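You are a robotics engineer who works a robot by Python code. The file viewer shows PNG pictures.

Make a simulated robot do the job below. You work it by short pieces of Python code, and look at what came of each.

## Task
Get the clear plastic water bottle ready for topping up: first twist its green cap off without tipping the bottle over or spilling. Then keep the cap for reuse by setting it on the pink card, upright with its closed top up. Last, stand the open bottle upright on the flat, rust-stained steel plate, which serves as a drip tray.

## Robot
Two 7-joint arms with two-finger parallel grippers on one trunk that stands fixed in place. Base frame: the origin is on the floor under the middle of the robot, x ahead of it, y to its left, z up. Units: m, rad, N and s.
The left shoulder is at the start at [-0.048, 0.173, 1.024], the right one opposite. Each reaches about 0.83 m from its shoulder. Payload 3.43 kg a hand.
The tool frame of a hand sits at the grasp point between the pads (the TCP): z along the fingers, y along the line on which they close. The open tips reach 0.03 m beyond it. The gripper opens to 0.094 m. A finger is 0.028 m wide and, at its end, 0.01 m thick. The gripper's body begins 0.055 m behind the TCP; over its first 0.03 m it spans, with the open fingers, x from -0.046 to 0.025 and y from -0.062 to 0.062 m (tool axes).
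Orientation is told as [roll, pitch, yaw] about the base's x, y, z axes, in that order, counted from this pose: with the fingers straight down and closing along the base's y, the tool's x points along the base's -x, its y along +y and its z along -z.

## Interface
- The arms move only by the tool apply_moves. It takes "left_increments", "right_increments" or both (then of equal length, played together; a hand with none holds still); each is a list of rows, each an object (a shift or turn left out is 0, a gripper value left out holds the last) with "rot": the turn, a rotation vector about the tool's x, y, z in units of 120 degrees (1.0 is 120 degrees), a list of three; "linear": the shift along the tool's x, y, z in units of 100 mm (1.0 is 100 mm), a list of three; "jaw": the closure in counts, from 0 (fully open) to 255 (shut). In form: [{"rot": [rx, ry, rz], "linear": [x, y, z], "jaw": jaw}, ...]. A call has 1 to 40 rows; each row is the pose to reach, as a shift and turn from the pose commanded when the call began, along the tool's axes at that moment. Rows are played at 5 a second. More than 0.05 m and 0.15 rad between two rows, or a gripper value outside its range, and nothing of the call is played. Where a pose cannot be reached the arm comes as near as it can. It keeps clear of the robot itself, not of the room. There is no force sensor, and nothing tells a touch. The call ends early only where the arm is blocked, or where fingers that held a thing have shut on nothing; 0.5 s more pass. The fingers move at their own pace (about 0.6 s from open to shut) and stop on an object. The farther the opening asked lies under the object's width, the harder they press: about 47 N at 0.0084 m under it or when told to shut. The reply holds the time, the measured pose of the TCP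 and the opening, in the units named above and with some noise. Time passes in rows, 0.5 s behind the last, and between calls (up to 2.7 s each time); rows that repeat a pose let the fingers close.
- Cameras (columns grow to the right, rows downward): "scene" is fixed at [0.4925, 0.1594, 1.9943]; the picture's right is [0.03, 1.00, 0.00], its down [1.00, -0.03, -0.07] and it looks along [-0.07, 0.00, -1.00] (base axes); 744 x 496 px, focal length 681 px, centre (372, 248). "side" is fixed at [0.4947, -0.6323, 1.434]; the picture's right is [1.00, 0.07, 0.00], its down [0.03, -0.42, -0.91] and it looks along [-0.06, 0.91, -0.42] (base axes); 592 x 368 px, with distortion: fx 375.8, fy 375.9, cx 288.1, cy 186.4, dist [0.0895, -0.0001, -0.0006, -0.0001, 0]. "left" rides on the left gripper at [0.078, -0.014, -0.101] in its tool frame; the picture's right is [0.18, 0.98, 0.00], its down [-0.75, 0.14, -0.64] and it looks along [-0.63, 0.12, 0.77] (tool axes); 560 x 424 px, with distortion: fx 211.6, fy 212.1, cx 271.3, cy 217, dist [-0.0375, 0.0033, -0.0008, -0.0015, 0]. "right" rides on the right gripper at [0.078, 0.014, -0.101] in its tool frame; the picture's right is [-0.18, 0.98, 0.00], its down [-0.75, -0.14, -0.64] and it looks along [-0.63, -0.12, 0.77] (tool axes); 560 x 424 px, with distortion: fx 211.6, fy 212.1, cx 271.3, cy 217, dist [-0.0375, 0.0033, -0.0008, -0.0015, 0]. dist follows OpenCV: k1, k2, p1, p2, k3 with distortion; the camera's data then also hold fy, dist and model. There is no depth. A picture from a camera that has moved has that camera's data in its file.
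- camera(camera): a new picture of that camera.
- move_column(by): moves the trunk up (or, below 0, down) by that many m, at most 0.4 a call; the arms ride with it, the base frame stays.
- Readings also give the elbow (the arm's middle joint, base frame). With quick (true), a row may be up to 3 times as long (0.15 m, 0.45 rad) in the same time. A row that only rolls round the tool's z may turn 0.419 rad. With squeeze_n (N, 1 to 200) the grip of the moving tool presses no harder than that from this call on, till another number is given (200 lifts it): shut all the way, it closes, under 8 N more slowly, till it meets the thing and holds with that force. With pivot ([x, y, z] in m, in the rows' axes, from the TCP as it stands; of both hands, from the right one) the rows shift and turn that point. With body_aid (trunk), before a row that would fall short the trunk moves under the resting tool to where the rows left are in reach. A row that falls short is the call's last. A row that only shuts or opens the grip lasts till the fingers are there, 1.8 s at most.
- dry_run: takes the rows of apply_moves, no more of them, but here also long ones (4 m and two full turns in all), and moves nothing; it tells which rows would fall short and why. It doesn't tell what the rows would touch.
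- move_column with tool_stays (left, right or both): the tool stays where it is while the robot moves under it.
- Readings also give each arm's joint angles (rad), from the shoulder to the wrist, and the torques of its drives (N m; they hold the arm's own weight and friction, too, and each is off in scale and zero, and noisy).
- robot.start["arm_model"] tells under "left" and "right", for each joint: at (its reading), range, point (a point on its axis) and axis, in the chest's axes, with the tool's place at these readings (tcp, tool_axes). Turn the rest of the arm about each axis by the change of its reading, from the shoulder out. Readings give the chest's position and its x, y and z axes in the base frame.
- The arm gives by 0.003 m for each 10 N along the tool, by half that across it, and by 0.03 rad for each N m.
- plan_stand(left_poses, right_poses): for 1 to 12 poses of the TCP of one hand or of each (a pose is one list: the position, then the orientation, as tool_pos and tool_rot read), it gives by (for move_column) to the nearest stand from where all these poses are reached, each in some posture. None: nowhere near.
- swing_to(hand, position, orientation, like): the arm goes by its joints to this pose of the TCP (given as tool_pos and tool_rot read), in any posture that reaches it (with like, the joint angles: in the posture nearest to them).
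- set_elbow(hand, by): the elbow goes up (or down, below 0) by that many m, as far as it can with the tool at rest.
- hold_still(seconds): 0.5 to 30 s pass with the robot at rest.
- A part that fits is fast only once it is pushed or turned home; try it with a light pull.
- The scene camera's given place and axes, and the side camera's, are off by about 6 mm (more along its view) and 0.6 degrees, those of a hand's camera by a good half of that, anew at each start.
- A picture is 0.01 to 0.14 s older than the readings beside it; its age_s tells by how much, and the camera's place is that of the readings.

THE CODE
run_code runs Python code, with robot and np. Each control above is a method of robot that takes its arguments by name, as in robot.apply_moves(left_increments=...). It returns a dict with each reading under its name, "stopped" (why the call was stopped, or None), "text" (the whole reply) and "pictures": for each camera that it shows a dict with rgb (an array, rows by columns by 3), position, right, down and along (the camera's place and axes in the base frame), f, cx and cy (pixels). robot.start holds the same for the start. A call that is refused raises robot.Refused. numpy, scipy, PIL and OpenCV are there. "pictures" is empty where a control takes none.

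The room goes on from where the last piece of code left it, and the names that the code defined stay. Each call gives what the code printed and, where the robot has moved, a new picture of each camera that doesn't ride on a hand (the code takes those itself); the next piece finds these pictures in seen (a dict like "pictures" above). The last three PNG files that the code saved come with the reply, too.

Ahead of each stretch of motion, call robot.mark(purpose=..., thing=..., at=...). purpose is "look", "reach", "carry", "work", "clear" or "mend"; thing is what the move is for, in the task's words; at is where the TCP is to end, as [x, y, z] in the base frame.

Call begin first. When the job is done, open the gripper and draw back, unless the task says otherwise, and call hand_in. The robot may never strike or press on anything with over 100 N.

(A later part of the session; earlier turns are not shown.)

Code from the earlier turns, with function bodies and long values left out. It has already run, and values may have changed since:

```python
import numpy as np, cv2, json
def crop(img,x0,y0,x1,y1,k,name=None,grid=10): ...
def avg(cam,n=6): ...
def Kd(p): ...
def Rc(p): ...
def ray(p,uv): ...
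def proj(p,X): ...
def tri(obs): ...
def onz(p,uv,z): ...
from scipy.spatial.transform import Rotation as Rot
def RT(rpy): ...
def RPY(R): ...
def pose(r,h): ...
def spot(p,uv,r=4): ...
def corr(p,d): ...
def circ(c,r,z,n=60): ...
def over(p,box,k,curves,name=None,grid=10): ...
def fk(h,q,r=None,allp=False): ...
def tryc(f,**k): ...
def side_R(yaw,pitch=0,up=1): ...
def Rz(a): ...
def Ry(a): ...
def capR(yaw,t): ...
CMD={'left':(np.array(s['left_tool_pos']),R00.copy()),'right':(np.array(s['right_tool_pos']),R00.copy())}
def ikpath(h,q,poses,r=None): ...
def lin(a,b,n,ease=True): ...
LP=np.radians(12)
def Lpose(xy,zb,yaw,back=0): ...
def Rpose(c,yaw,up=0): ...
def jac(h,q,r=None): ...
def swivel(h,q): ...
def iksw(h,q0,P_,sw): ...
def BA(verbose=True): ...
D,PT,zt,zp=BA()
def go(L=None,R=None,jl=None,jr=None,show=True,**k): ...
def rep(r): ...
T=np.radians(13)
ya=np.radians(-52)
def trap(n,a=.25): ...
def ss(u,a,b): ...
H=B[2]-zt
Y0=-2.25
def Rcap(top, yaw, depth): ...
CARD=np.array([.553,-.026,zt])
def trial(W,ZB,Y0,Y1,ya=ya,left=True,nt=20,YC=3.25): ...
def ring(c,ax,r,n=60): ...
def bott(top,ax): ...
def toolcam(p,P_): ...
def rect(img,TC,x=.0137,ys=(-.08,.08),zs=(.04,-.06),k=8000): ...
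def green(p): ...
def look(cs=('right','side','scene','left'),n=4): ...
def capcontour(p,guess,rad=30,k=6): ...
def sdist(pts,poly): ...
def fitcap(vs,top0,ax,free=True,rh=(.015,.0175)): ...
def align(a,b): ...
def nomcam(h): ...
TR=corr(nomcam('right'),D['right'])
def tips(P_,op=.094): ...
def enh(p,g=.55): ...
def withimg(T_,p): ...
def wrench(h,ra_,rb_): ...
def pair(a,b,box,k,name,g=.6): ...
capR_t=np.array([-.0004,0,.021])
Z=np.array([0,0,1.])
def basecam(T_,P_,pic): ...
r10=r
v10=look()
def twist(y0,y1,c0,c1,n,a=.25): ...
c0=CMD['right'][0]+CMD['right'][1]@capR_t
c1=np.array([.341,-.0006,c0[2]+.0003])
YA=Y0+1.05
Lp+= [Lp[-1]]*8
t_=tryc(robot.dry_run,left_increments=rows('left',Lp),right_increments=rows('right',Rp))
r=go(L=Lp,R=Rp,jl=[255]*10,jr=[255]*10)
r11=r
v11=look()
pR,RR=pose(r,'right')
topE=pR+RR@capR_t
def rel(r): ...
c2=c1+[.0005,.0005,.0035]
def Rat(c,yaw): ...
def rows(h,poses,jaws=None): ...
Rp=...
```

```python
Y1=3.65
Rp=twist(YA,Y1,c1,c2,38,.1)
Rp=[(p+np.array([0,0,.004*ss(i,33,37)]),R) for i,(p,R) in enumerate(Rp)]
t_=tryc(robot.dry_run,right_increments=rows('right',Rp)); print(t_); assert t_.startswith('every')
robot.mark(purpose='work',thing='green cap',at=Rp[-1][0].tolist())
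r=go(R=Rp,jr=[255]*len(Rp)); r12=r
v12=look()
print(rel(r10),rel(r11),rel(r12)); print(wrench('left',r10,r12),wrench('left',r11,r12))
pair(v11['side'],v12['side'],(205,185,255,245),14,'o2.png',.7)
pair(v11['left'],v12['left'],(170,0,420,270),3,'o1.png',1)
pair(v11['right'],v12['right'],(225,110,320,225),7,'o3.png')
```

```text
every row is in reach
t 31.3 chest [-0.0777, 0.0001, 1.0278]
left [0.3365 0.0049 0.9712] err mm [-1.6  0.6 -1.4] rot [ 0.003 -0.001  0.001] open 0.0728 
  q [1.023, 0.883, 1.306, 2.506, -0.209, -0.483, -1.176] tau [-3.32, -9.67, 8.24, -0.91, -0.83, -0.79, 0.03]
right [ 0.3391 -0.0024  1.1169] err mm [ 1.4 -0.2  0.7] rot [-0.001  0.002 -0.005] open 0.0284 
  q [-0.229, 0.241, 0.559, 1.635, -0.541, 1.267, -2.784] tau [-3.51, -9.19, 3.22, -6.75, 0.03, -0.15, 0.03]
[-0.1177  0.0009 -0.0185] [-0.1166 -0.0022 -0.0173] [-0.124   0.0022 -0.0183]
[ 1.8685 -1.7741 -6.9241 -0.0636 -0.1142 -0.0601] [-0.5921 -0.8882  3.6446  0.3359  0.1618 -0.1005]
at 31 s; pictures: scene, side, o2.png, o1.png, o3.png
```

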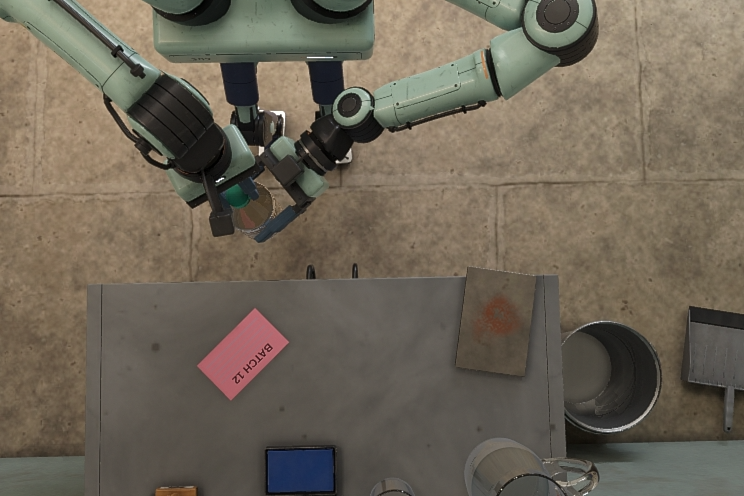

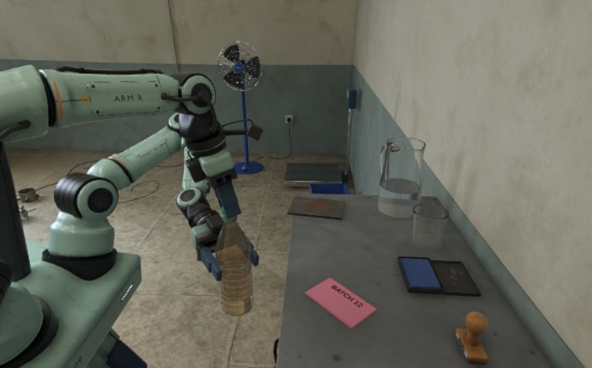

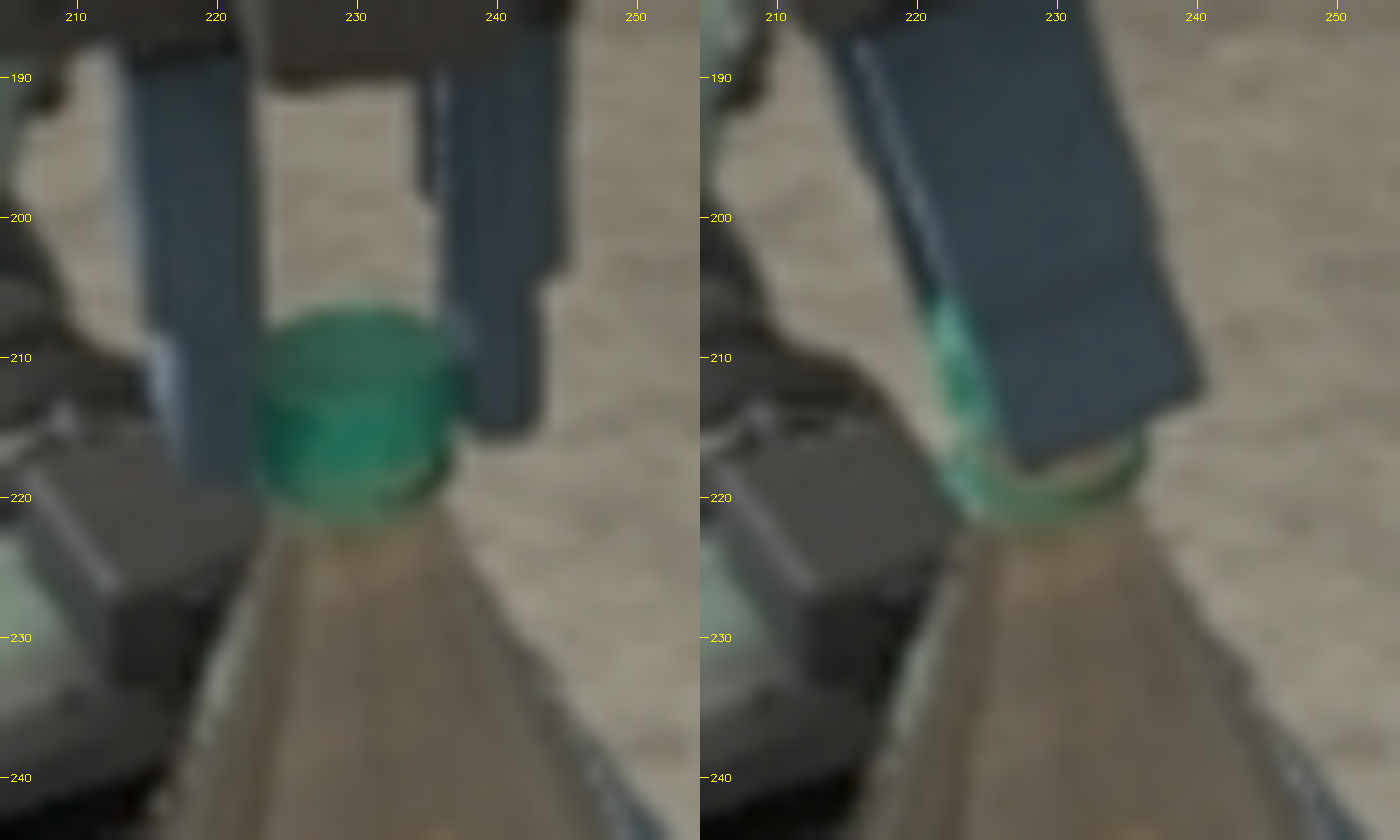

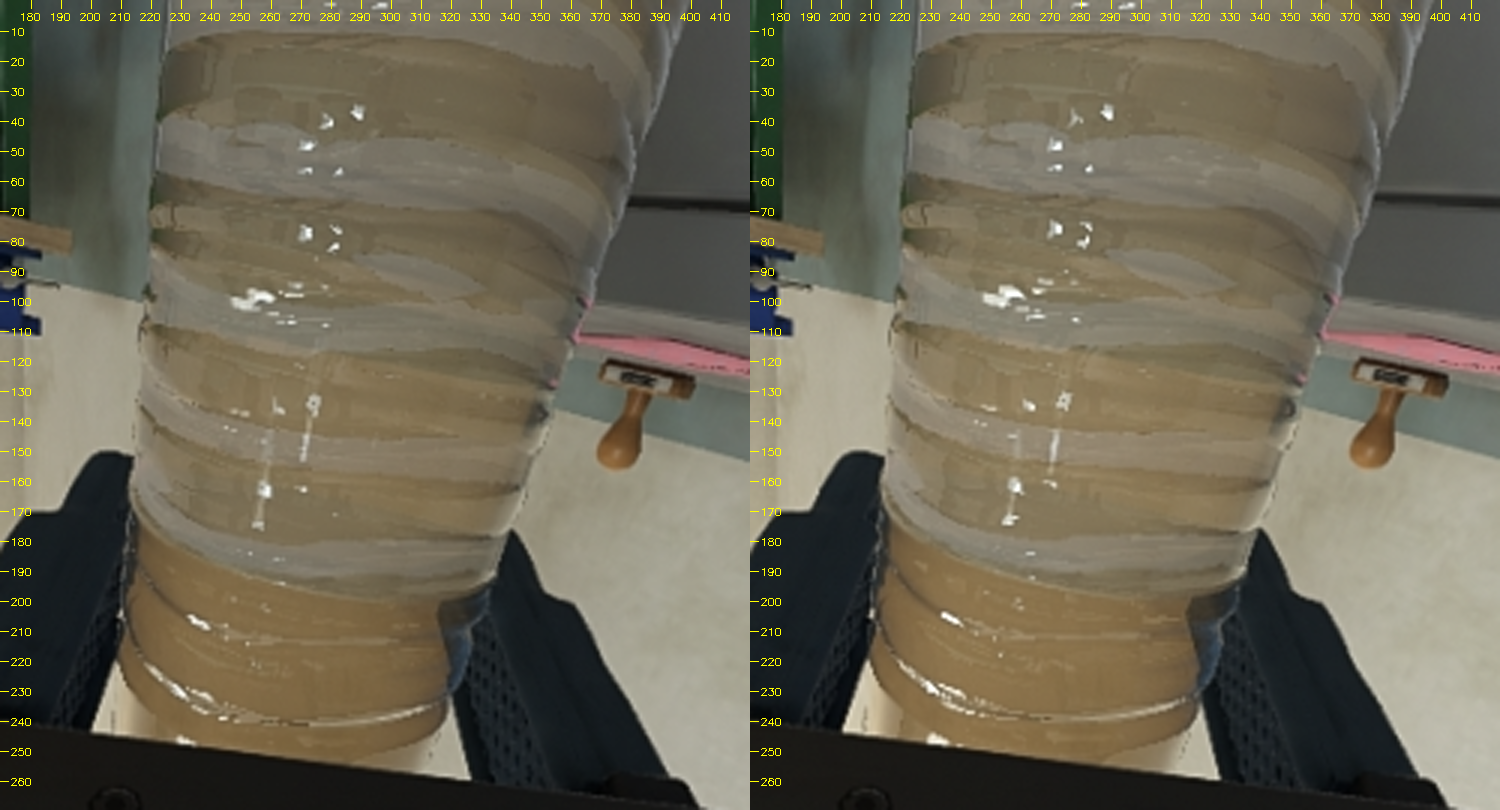

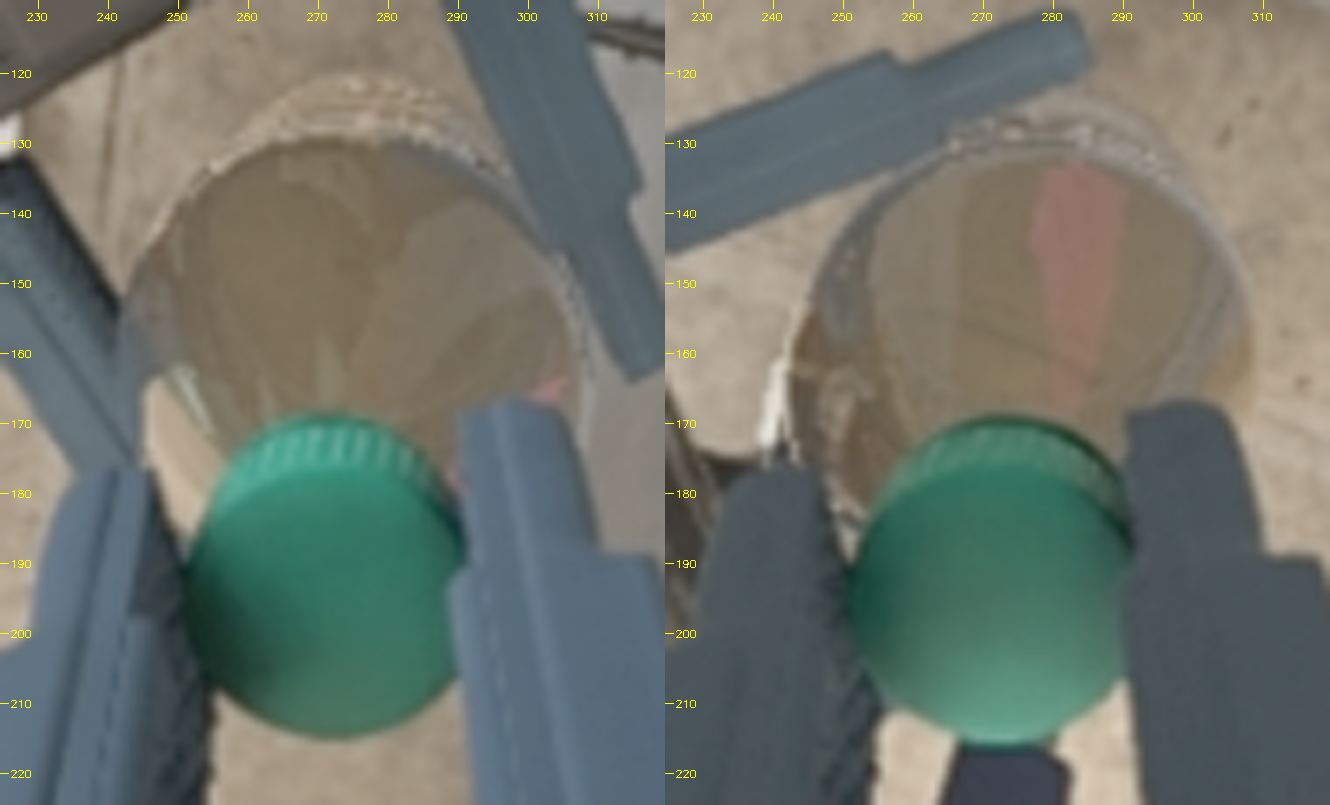

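```python
cA=CMD['right'][0]+CMD['right'][1]@capR_t
CH=.013; YC=3.33; CARD=np.array([.556,-.027,zt+.0003]); cEnd=CARD+[0,0,CH+.008]
robot.mark(purpose='carry',thing='green cap',at=Rat(CARD+[0,0,CH],YC)[0].tolist())
Rp=[Rat(cA+[0,0,.016*k],Y1) for k in(.3,.7,1)]
r=go(R=Rp,jr=[255]*3); r13=r
print(rel(r12),rel(r13))
v13=look(('side','right'))
pair(v12['side'],v13['side'],(205,175,255,235),14,'o2.png',.7)
assert rel(r13)[0]<rel(r12)[0]-.013 and r['right_opening']>.027 and abs(r['left_tool_pos'][2]-r12['left_tool_pos'][2])<.002
cB=cA+[0,0,.016]; n=15
P1=cB+[.13,-.015,.015]; P2=cEnd+[-.015,0,.09]
Rp=[Rat((1-k)**3*cB+3*(1-k)**2*k*P1+3*(1-k)*k*k*P2+k**3*cEnd,Y1+(YC-Y1)*k) for k in ss(np.arange(1,n+1)/n,0,1)]
t_=tryc(robot.dry_run,right_increments=rows('right',Rp+[Rat(CARD+[0,0,CH-.002],YC)])); print(t_); assert t_.startswith('every')
r=go(R=Rp,jr=[255]*n); r14=r
v14=look(); pR,RR=pose(r,'right'); topE=pR+RR@capR_t; print(topE)
cur=[ring(topE,Z,.0145),ring(topE-Z*CH,Z,.0145),np.array([PT['c%d'%i] for i in(1,2,3,4)]),tips((pR,RR),.0284)]
over(basecam(TR,(pR,RR),v14['right']),(130,60,410,270),4,cur,'o3.png'); over(enh(v14['side'],.7),(300,260,380,335),12,cur,'o1.png');
```

```text
t 32.7 chest [-0.0777, 0.0001, 1.0278]
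left [0.3366 0.005  0.9711] err mm [-1.5  0.7 -1.5] rot [ 0.002 -0.001 -0.001] open 0.0728 
  q [1.023, 0.883, 1.306, 2.506, -0.209, -0.483, -1.176] tau [-3.27, -10.03, 8.6, -1.05, -0.86, -0.78, 0.06]
right [ 0.3385 -0.0025  1.1325] err mm [ 0.8 -0.3  0.3] rot [-0.001  0.002 -0.005] open 0.0284 
  q [-0.241, 0.241, 0.565, 1.587, -0.536, 1.318, -2.793] tau [-4.02, -10.02, 3.43, -6.26, 0.02, -0.23, 0.12]
[-0.124   0.0022 -0.0183] [-0.1393  0.0014 -0.0219]
every row is in reach
t 36.1 chest [-0.0777, 0.0001, 1.0278]
left [0.3367 0.005  0.9711] err mm [-1.4  0.7 -1.5] rot [ 0.002 -0.001 -0.001] open 0.0728 
  q [1.023, 0.883, 1.306, 2.506, -0.209, -0.483, -1.176] tau [-3.64, -9.58, 8.44, -1.03, -0.86, -0.78, 0.05]
right [ 0.553  -0.0293  0.9415] err mm [ 1.3 -1.5 -1.4] rot [-0.003 -0.001  0.001] open 0.0284 
  q [-0.185, 0.913, 0.354, 0.955, -0.749, 1.168, -2.761] tau [-6.7, -16.93, 2.92, -6.01, -0.11, -0.3, 0.1]
[ 0.5573 -0.0285  0.9209]
at 36 s; pictures: scene, side, o2.png, o3.png, o1.png
```

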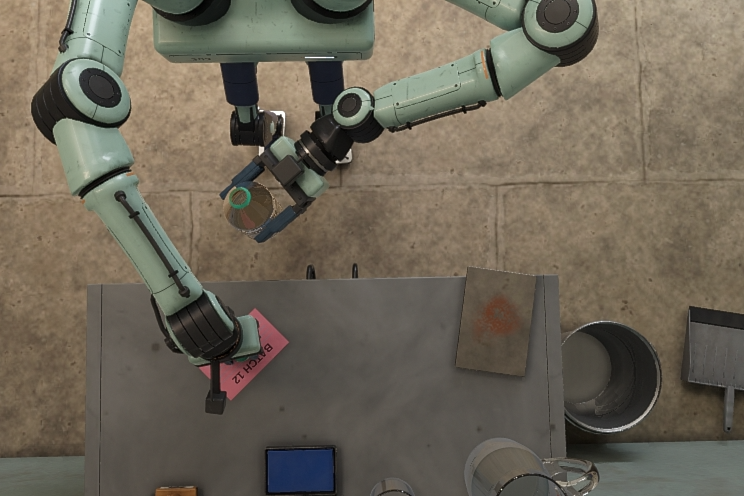

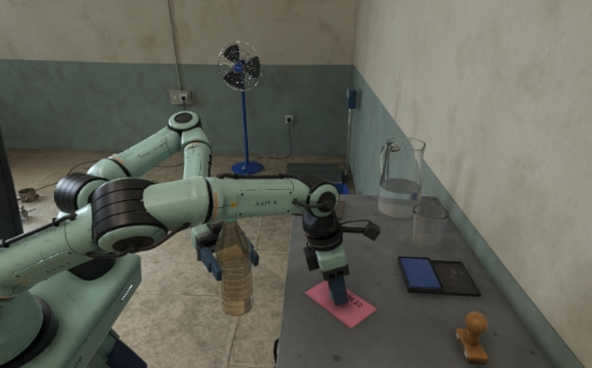

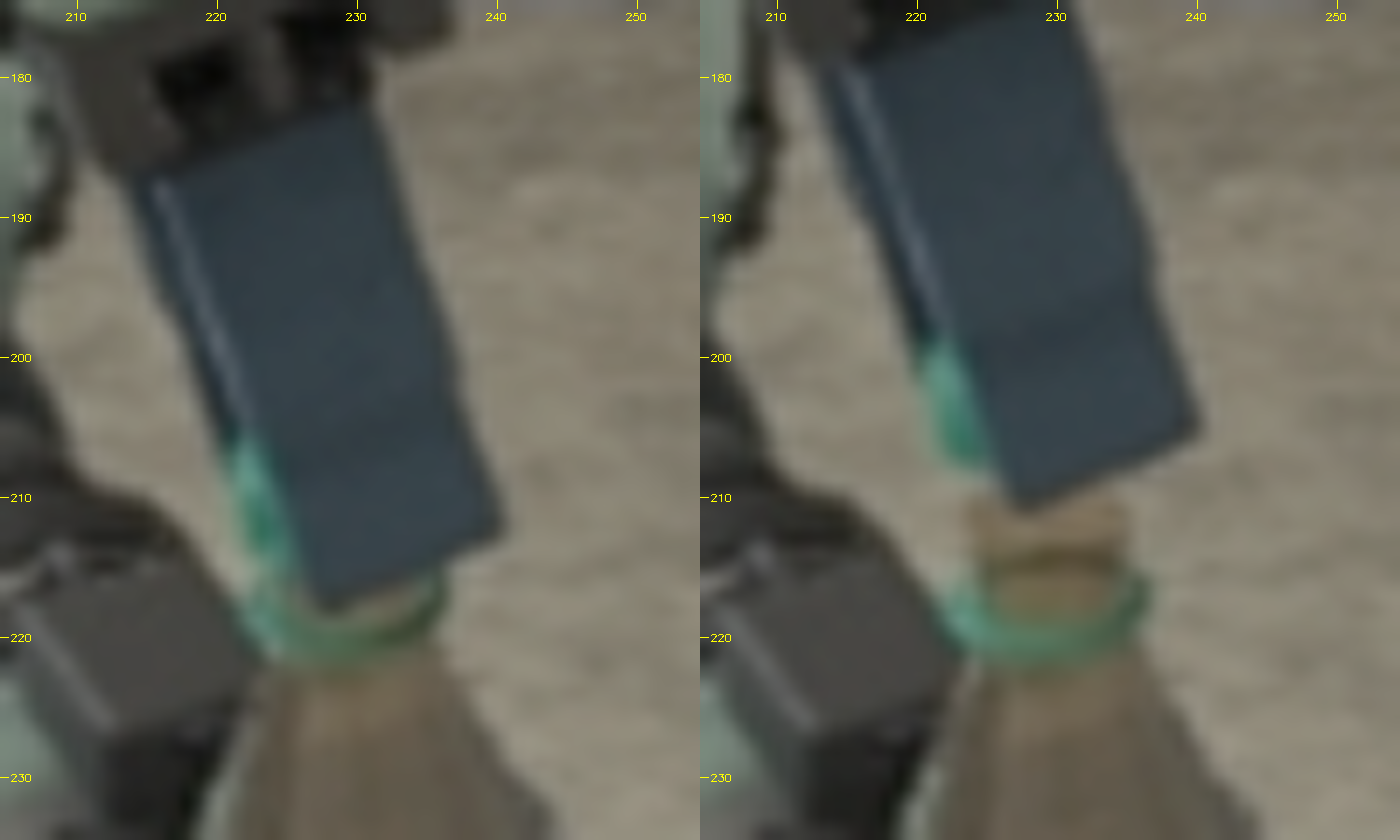

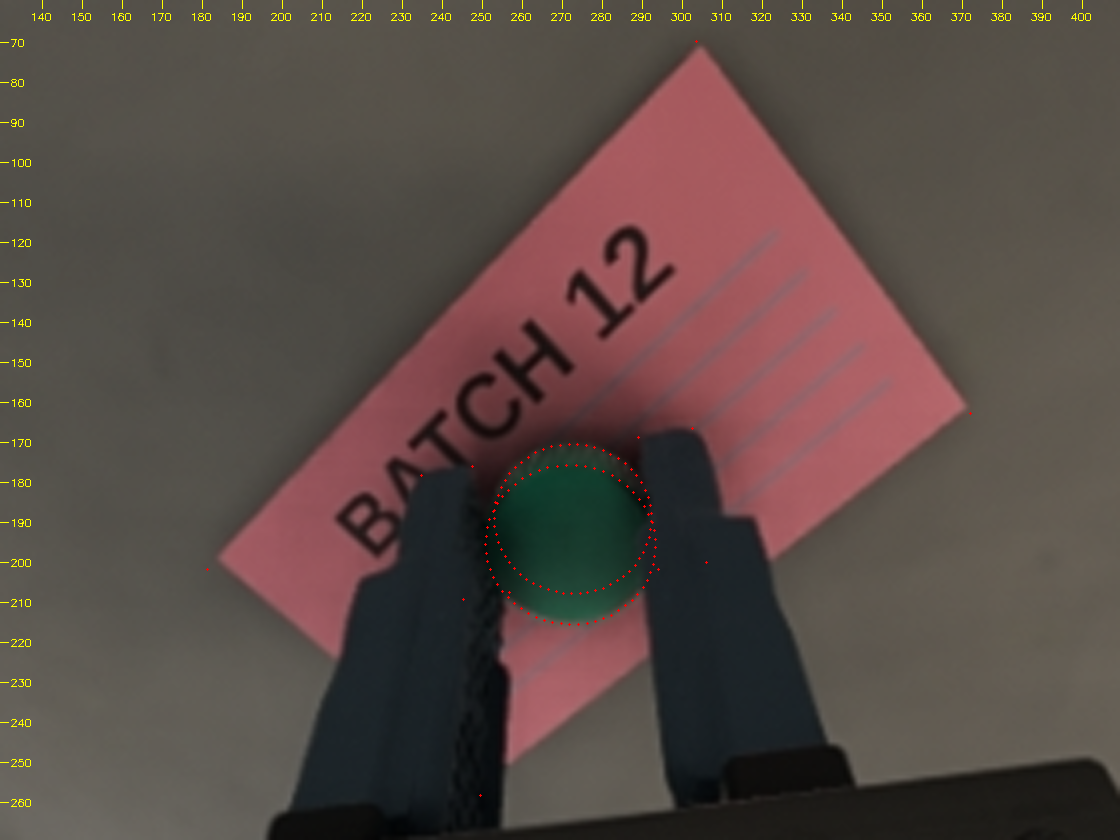

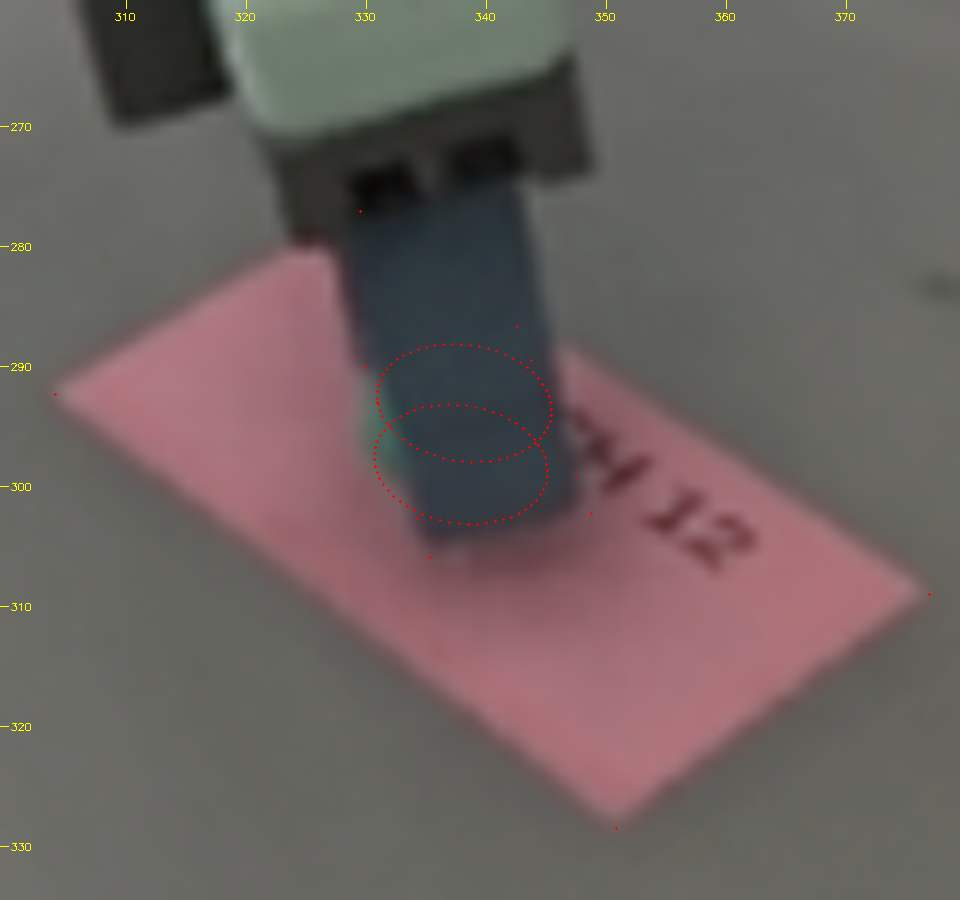

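```python
Rp=lin(CMD['right'],Rat(cEnd+[0,0,-.008],YC),3)
r=go(R=Rp,jr=[255]*3); r15=r
print(wrench('right',r14,r15))
v15=look(); pR,RR=pose(r,'right'); pL,RL=pose(r,'left')
capL3=rel(r10); topB=pL+RL@capL3; print(topB)
cur=bott(topB,Z)[1:]+[ring(topB-Z*.0155,Z,.0148)]
over(enh(v13['side'],.7),(200,200,270,325),8,cur,'o1.png'); over(v15['scene'],(210,165,300,255),10,cur,'o2.png')
pair(v14['side'],v15['side'],(315,275,365,320),14,'o3.png',.7)
```

```text
t 37.2 chest [-0.0777, 0.0001, 1.0278]
left [0.3366 0.005  0.9711] err mm [-1.5  0.7 -1.5] rot [ 0.002 -0.001 -0.001] open 0.0728 
  q [1.023, 0.883, 1.306, 2.506, -0.209, -0.483, -1.176] tau [-3.23, -10.05, 8.38, -1.0, -0.88, -0.75, 0.01]
right [ 0.5531 -0.029   0.935 ] err mm [ 1.4 -1.2  0.1] rot [-0.002 -0.003  0.001] open 0.0284 
  q [-0.18, 0.918, 0.351, 0.972, -0.752, 1.147, -2.754] tau [-6.4, -17.17, 3.24, -6.03, -0.08, -0.32, 0.1]
[ 1.3416  0.8626 -0.1422 -0.226   0.2548 -0.0422]
[0.3411 0.0002 1.09  ]
at 37 s; pictures: scene, side, o1.png, o2.png, o3.png
```

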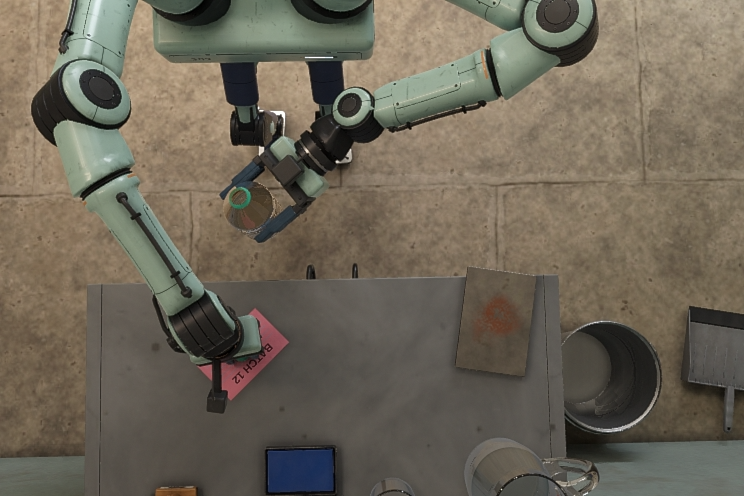

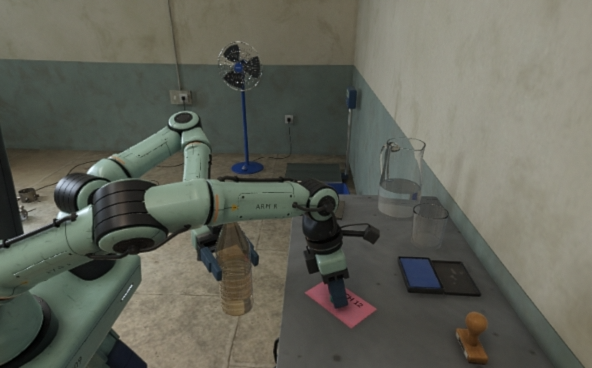

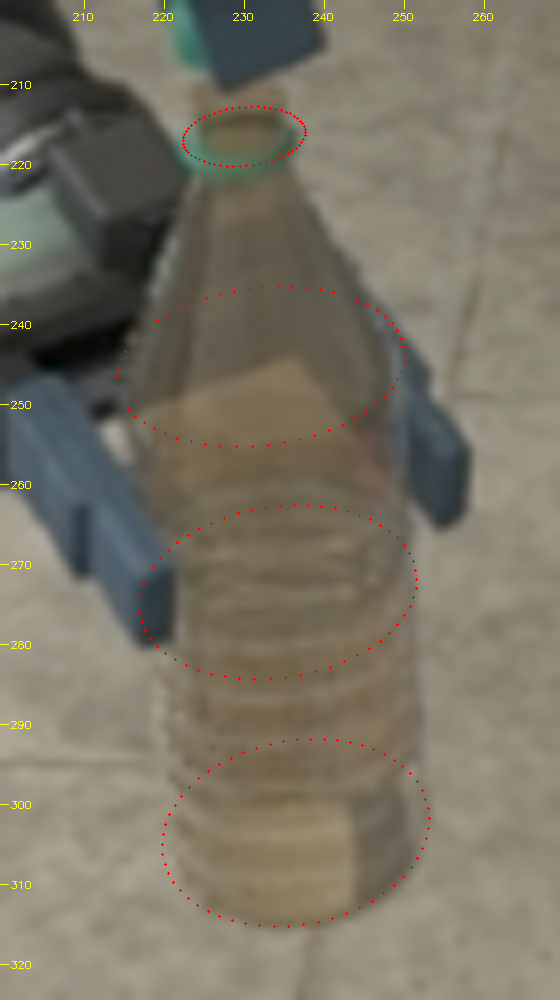

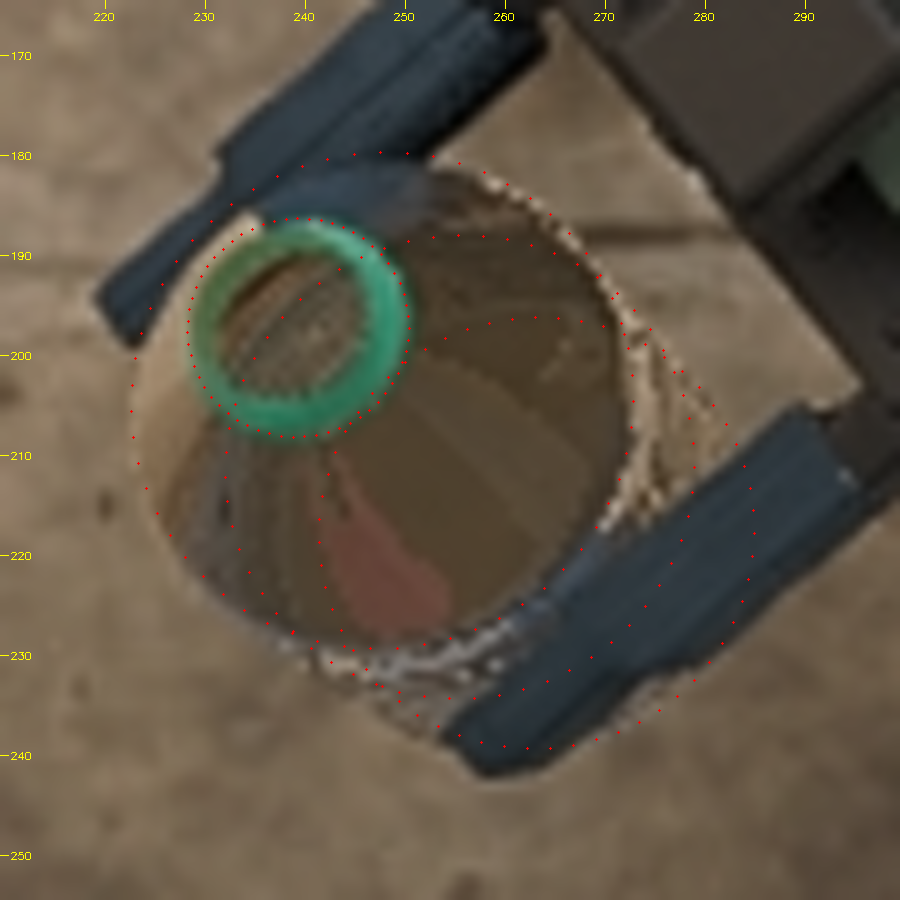

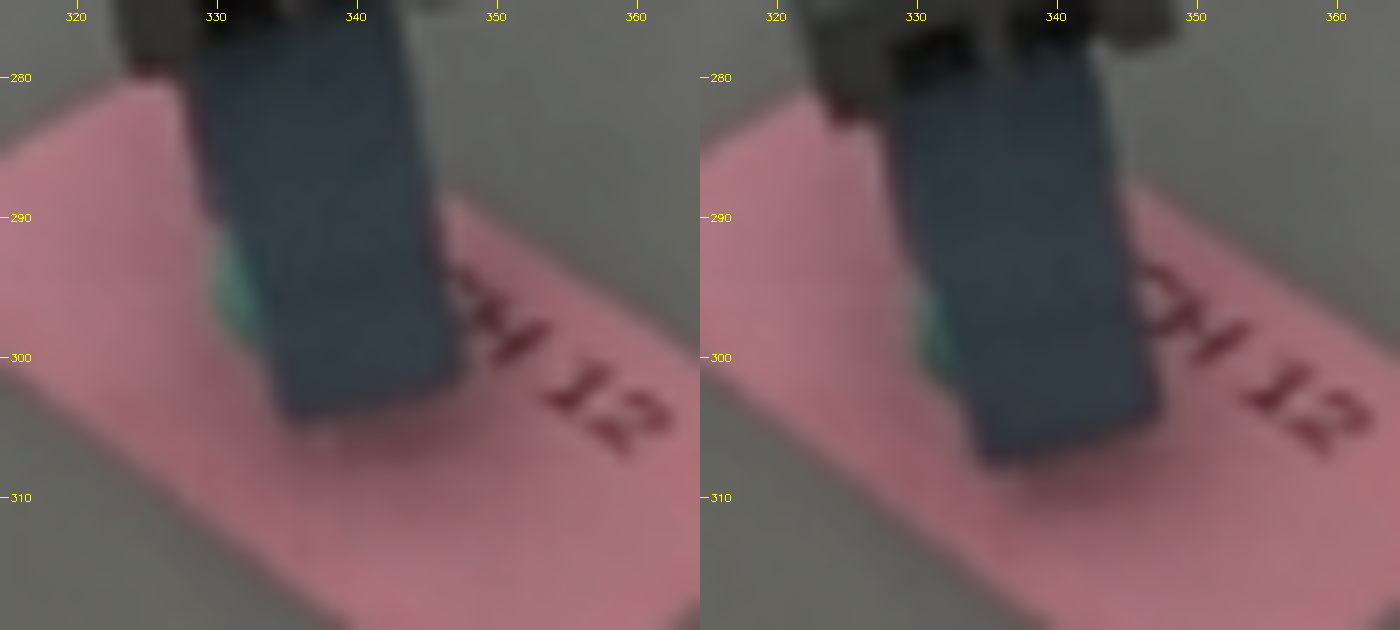

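```python
seat=Rat(cEnd+[0,0,-.0105],YC)
pE=np.array([.38,-.18,1.04]); p0=seat[0]; P1=p0-seat[1][:,2]*.07; P2=p0+[-.08,-.05,.1]; n=11
back=[((1-k)**3*p0+3*(1-k)**2*k*P1+3*(1-k)*k*k*P2+k**3*pE,capR(YC-.35*k*k,T)) for k in ss(np.arange(1,n+1)/n,0,1)]
t_=tryc(robot.dry_run,right_increments=rows('right',[seat,seat]+back)); print(t_); assert t_.startswith('every')
robot.mark(purpose='clear',thing='green cap',at=pE.tolist())
r=go(R=[seat,seat,seat],jr=[255,255,125])
assert r['right_opening']>.04
r=go(R=back,jr=[125*(1-ss(i,3,n-1)) for i in range(n)]); r16=r
v16=look()
crop(v16['side']['rgb'],295,265,385,335,10,'o1.png');crop(v16['scene']['rgb'],185,295,305,410,7,'o2.png');
pair(v12['left'],v16['left'],(170,0,420,270),2,'o3.png',1)
```

```text
every row is in reach
t 38.0 chest [-0.0779, -0.0, 1.0278]
left [0.3364 0.0049 0.9711] err mm [-1.7  0.6 -1.5] rot [ 0.004 -0.001  0.003] open 0.0728 
  q [1.023, 0.883, 1.306, 2.506, -0.209, -0.485, -1.176] tau [-3.2, -9.67, 8.46, -1.11, -0.83, -0.78, 0.03]
right [ 0.5536 -0.0288  0.9347] err mm [ 1.9 -1.   2.3] rot [-0.002 -0.003 -0.001] open 0.0482 
  q [-0.18, 0.92, 0.349, 0.97, -0.754, 1.145, -2.752] tau [-6.38, -14.71, 2.99, -4.93, 0.16, -0.19, 0.08]
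t 40.8 chest [-0.0777, 0.0001, 1.0278]
left [0.3367 0.005  0.9711] err mm [-1.4  0.7 -1.5] rot [0.004 0.    0.   ] open 0.0728 
  q [1.023, 0.883, 1.306, 2.506, -0.209, -0.483, -1.176] tau [-3.52, -10.15, 8.42, -0.97, -0.87, -0.76, 0.05]
right [ 0.3815 -0.1801  1.0404] err mm [ 1.5 -0.1  0.4] rot [ 0.003 -0.004  0.004] open 0.0911 
  q [0.038, 0.124, 0.314, 1.812, -0.574, 1.023, -2.52] tau [-3.14, -10.21, 2.47, -6.65, 0.01, -0.14, 0.01]
at 41 s; pictures: scene, side, o1.png, o2.png, o3.png
```

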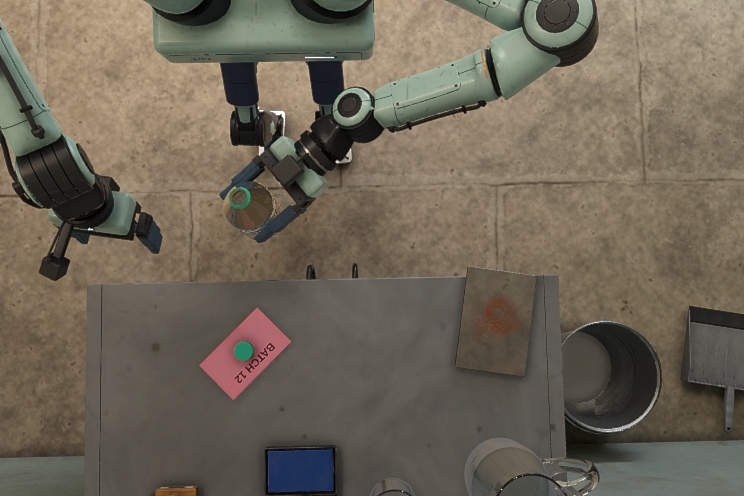

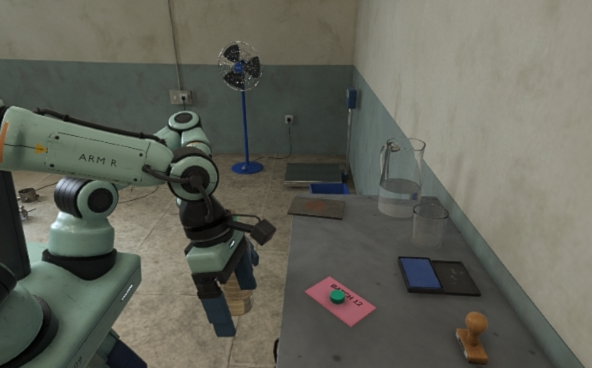

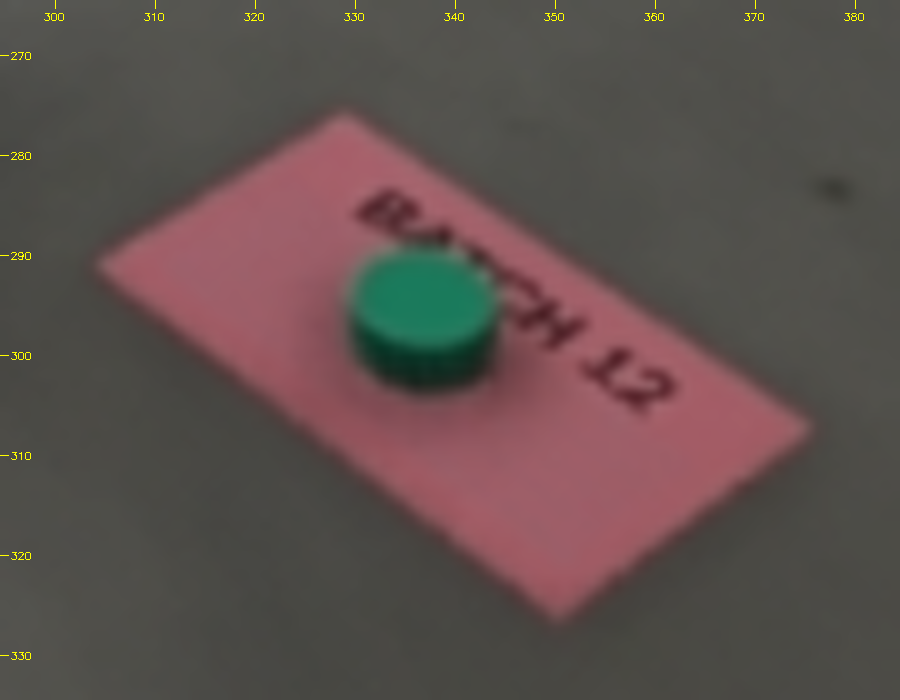

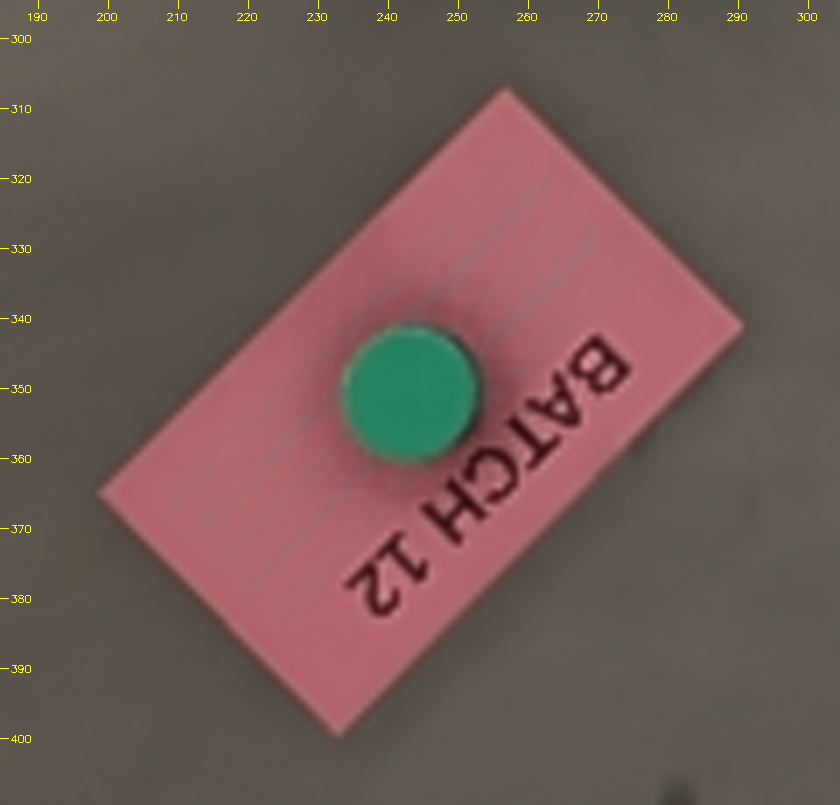

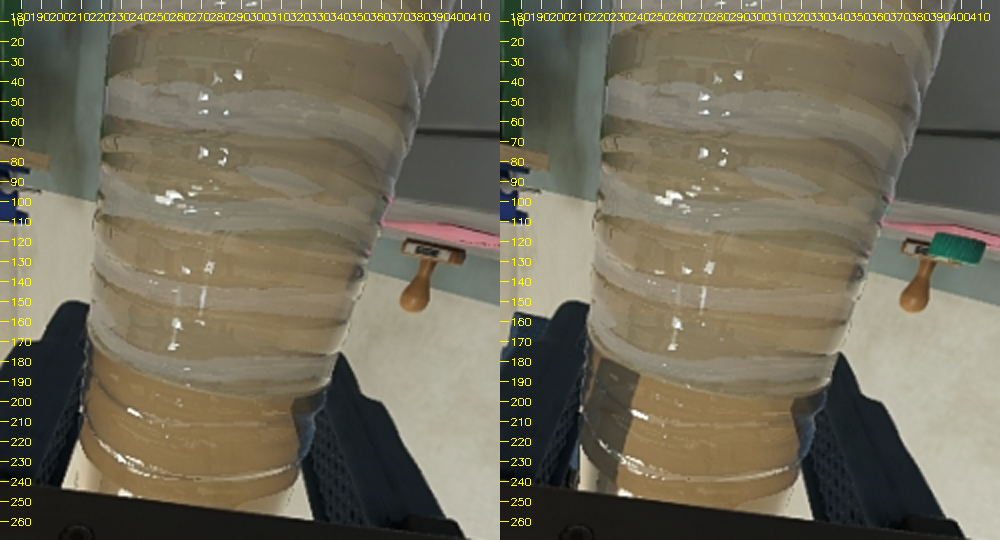

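```python
PC=np.mean([PT['p%d'%i] for i in(1,2,3,4)],0); print(PC)
pL,RL=pose(r16,'left'); botL3=RL.T@(np.array([.3405,0.0,.858])-pL)
def Lat(b,yaw): R=side_R(yaw,LP,-1); return (np.array(b)-R@botL3,R)
b0=CMD['left'][0]+CMD['left'][1]@botL3; bE=np.array([PC[0]+.002,PC[1],zp+.011]); yE=np.radians(-5)
n=21; Lp=[]
for u in np.arange(1,n+1)/n:
    k=ss(u,0,.93); xy=(1-k)**2*b0[:2]+2*k*(1-k)*np.array([.38,.2])+k*k*bE[:2]
    z=b0[2]+(.945-b0[2])*ss(u,0,.4)+(bE[2]-.945)*ss(u,.72,1)
    Lp.append(Lat(np.r_[xy,z],ya+(yE-ya)*k)); assert z>.93 or xy[0]<.375 or u>.85,(u,xy,z)
t_=tryc(robot.dry_run,left_increments=rows('left',Lp)); print(t_); assert t_.startswith('every')
robot.mark(purpose='carry',thing='open bottle',at=Lat(np.r_[bE[:2],zp],yE)[0].tolist())
r=go(L=Lp,jl=[255]*n); r17=r
v17=look(); pL,RL=pose(r,'left'); bb=pL+RL@botL3; print(bb)
cur=bott(bb+Z*H,Z)[1:]+[ring(bb+Z*(H-.0165),Z,.0148)]
over(enh(v17['side'],.7),(270,110,355,230),8,cur,'o1.png'); over(v17['scene'],(440,255,560,390),7,cur,'o2.png')
pair(v16['left'],v17['left'],(170,0,420,270),2,'o3.png',1)
```

```text
[0.5173 0.3711 0.9071]
every row is in reach
t 45.2 chest [-0.0772, -0.0003, 1.0287]
left [0.5122 0.3722 1.0319] err mm [-0.5  0.2  0.8] rot [ 0.001  0.001 -0.001] open 0.0728 
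  q [1.442, 0.744, 1.422, 1.881, -0.061, -0.281, -1.047] tau [-3.17, -13.44, 9.63, -4.01, -0.55, -1.0, -0.02]
right [ 0.382  -0.18    1.0404] err mm [2.  0.  0.4] rot [ 0.002 -0.004 -0.002] open 0.0911 
  q [0.037, 0.126, 0.312, 1.81, -0.578, 1.025, -2.51] tau [-3.34, -10.02, 2.62, -6.44, -0.11, -0.18, 0.06]
[0.5187 0.3714 0.9188]
at 45 s; pictures: scene, side, o1.png, o2.png, o3.png
```

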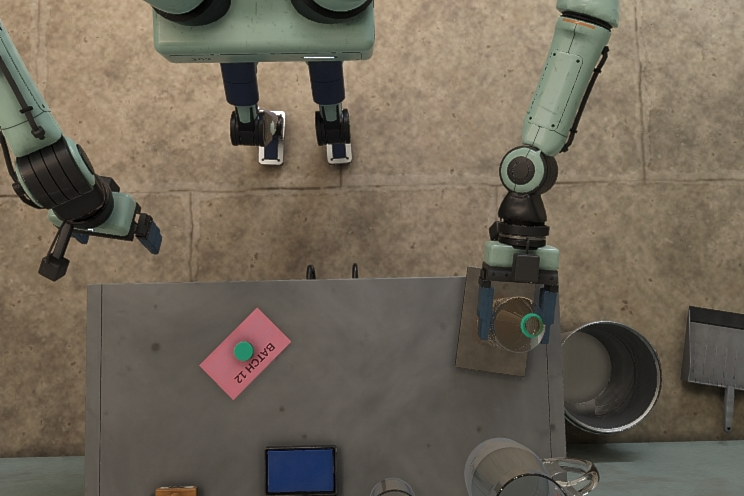

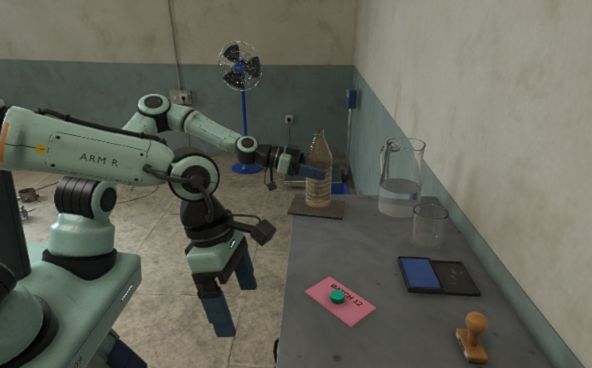

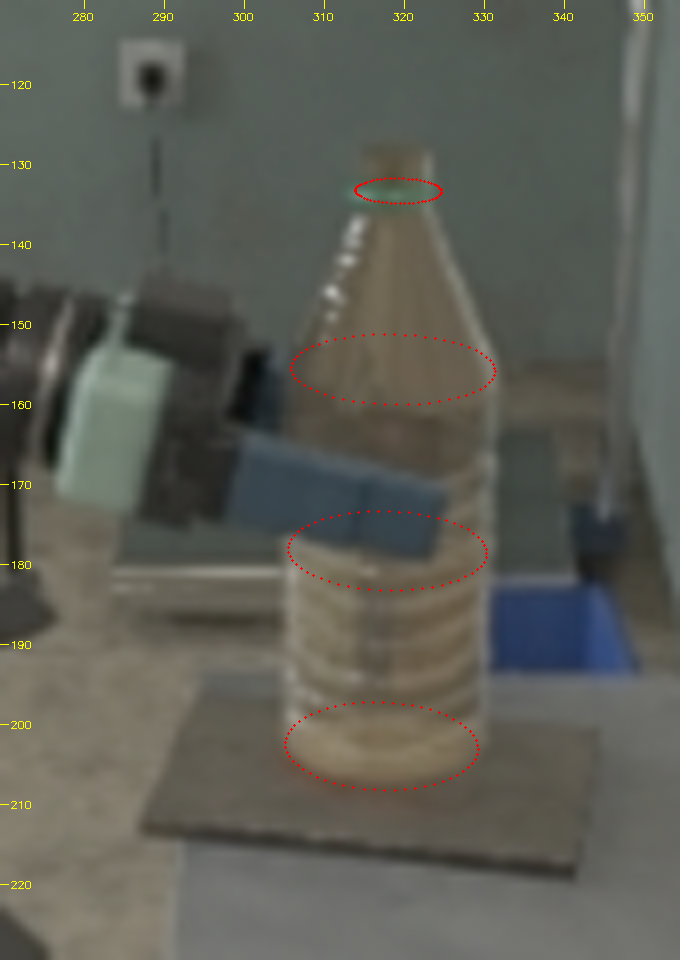

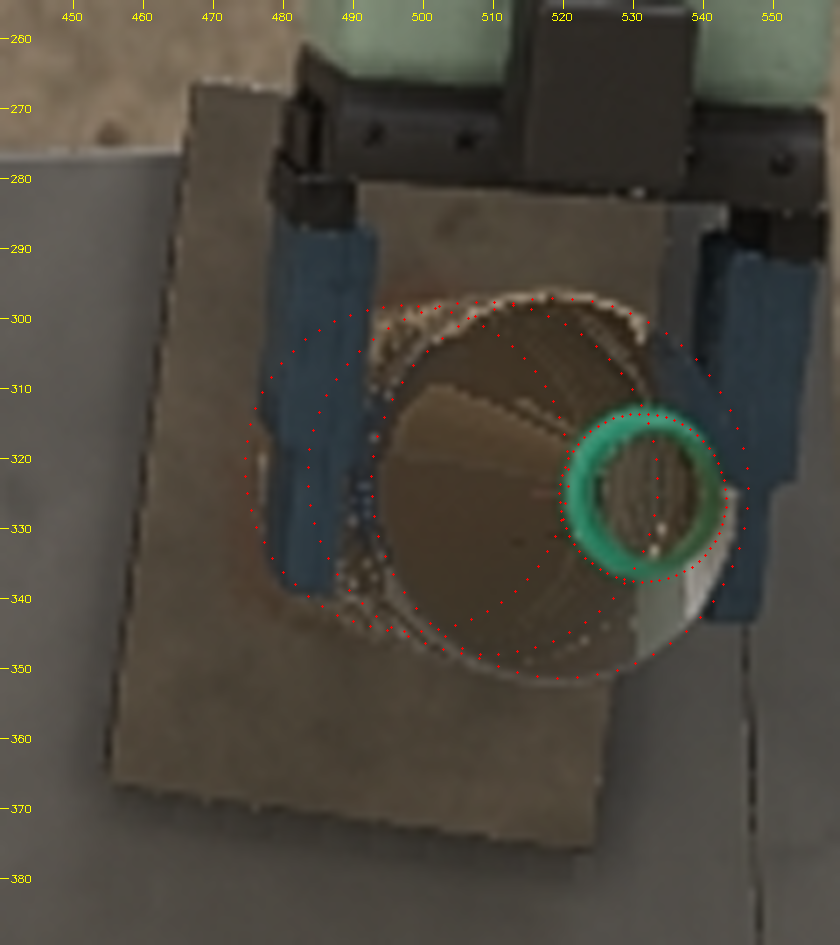

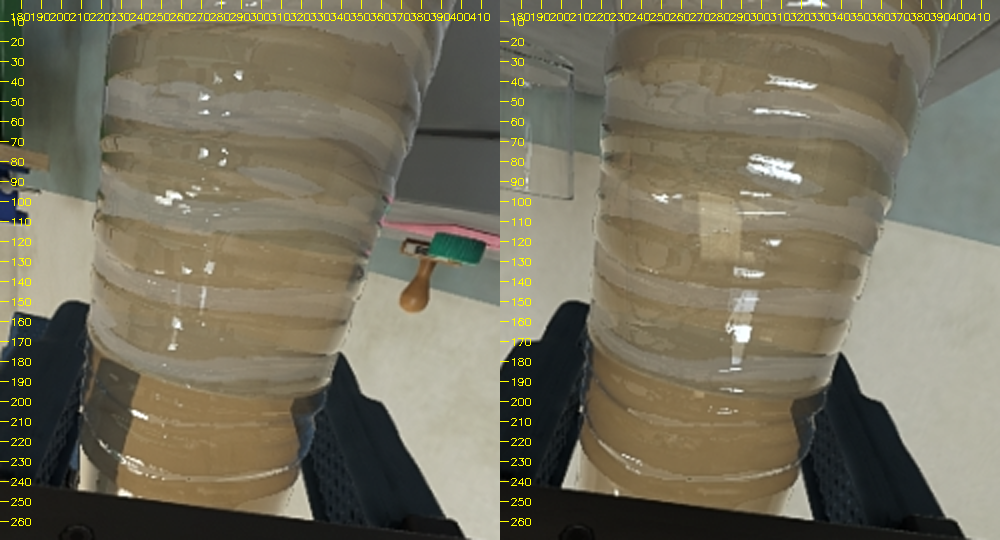

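```python
Ls=Lat(bE+[0,-.001,-.0135],yE)
r=go(L=lin(CMD['left'],Ls,4),jl=[255]*4); r18=r
print(wrench('left',r17,r18)); pL,RL=pose(r,'left'); print(pL+RL@botL3)
v18=look(('side','left'))
pair(v17['side'],v18['side'],(280,115,350,225),8,'o1.png',.7)
```

```text
t 46.3 chest [-0.0777, -0.0007, 1.0289]
left [0.5142 0.371  1.0223] err mm [ 1.5 -0.   4.7] rot [ 0.002 -0.008 -0.003] open 0.0726 
  q [1.429, 0.773, 1.41, 1.887, -0.084, -0.302, -1.054] tau [-1.51, -10.47, 4.6, -0.6, -0.03, 0.33, -0.03]
right [ 0.3814 -0.1805  1.0405] err mm [ 1.4 -0.5  0.5] rot [ 0.002 -0.004 -0.002] open 0.0911 
  q [0.037, 0.126, 0.312, 1.812, -0.578, 1.025, -2.508] tau [-3.31, -10.09, 2.77, -6.23, -0.08, -0.27, 0.06]
[ 4.0557  2.1966 11.2381 -0.0401  0.2202 -0.2421]
[0.5217 0.3702 0.9093]
at 46 s; pictures: scene, side, o1.png
```

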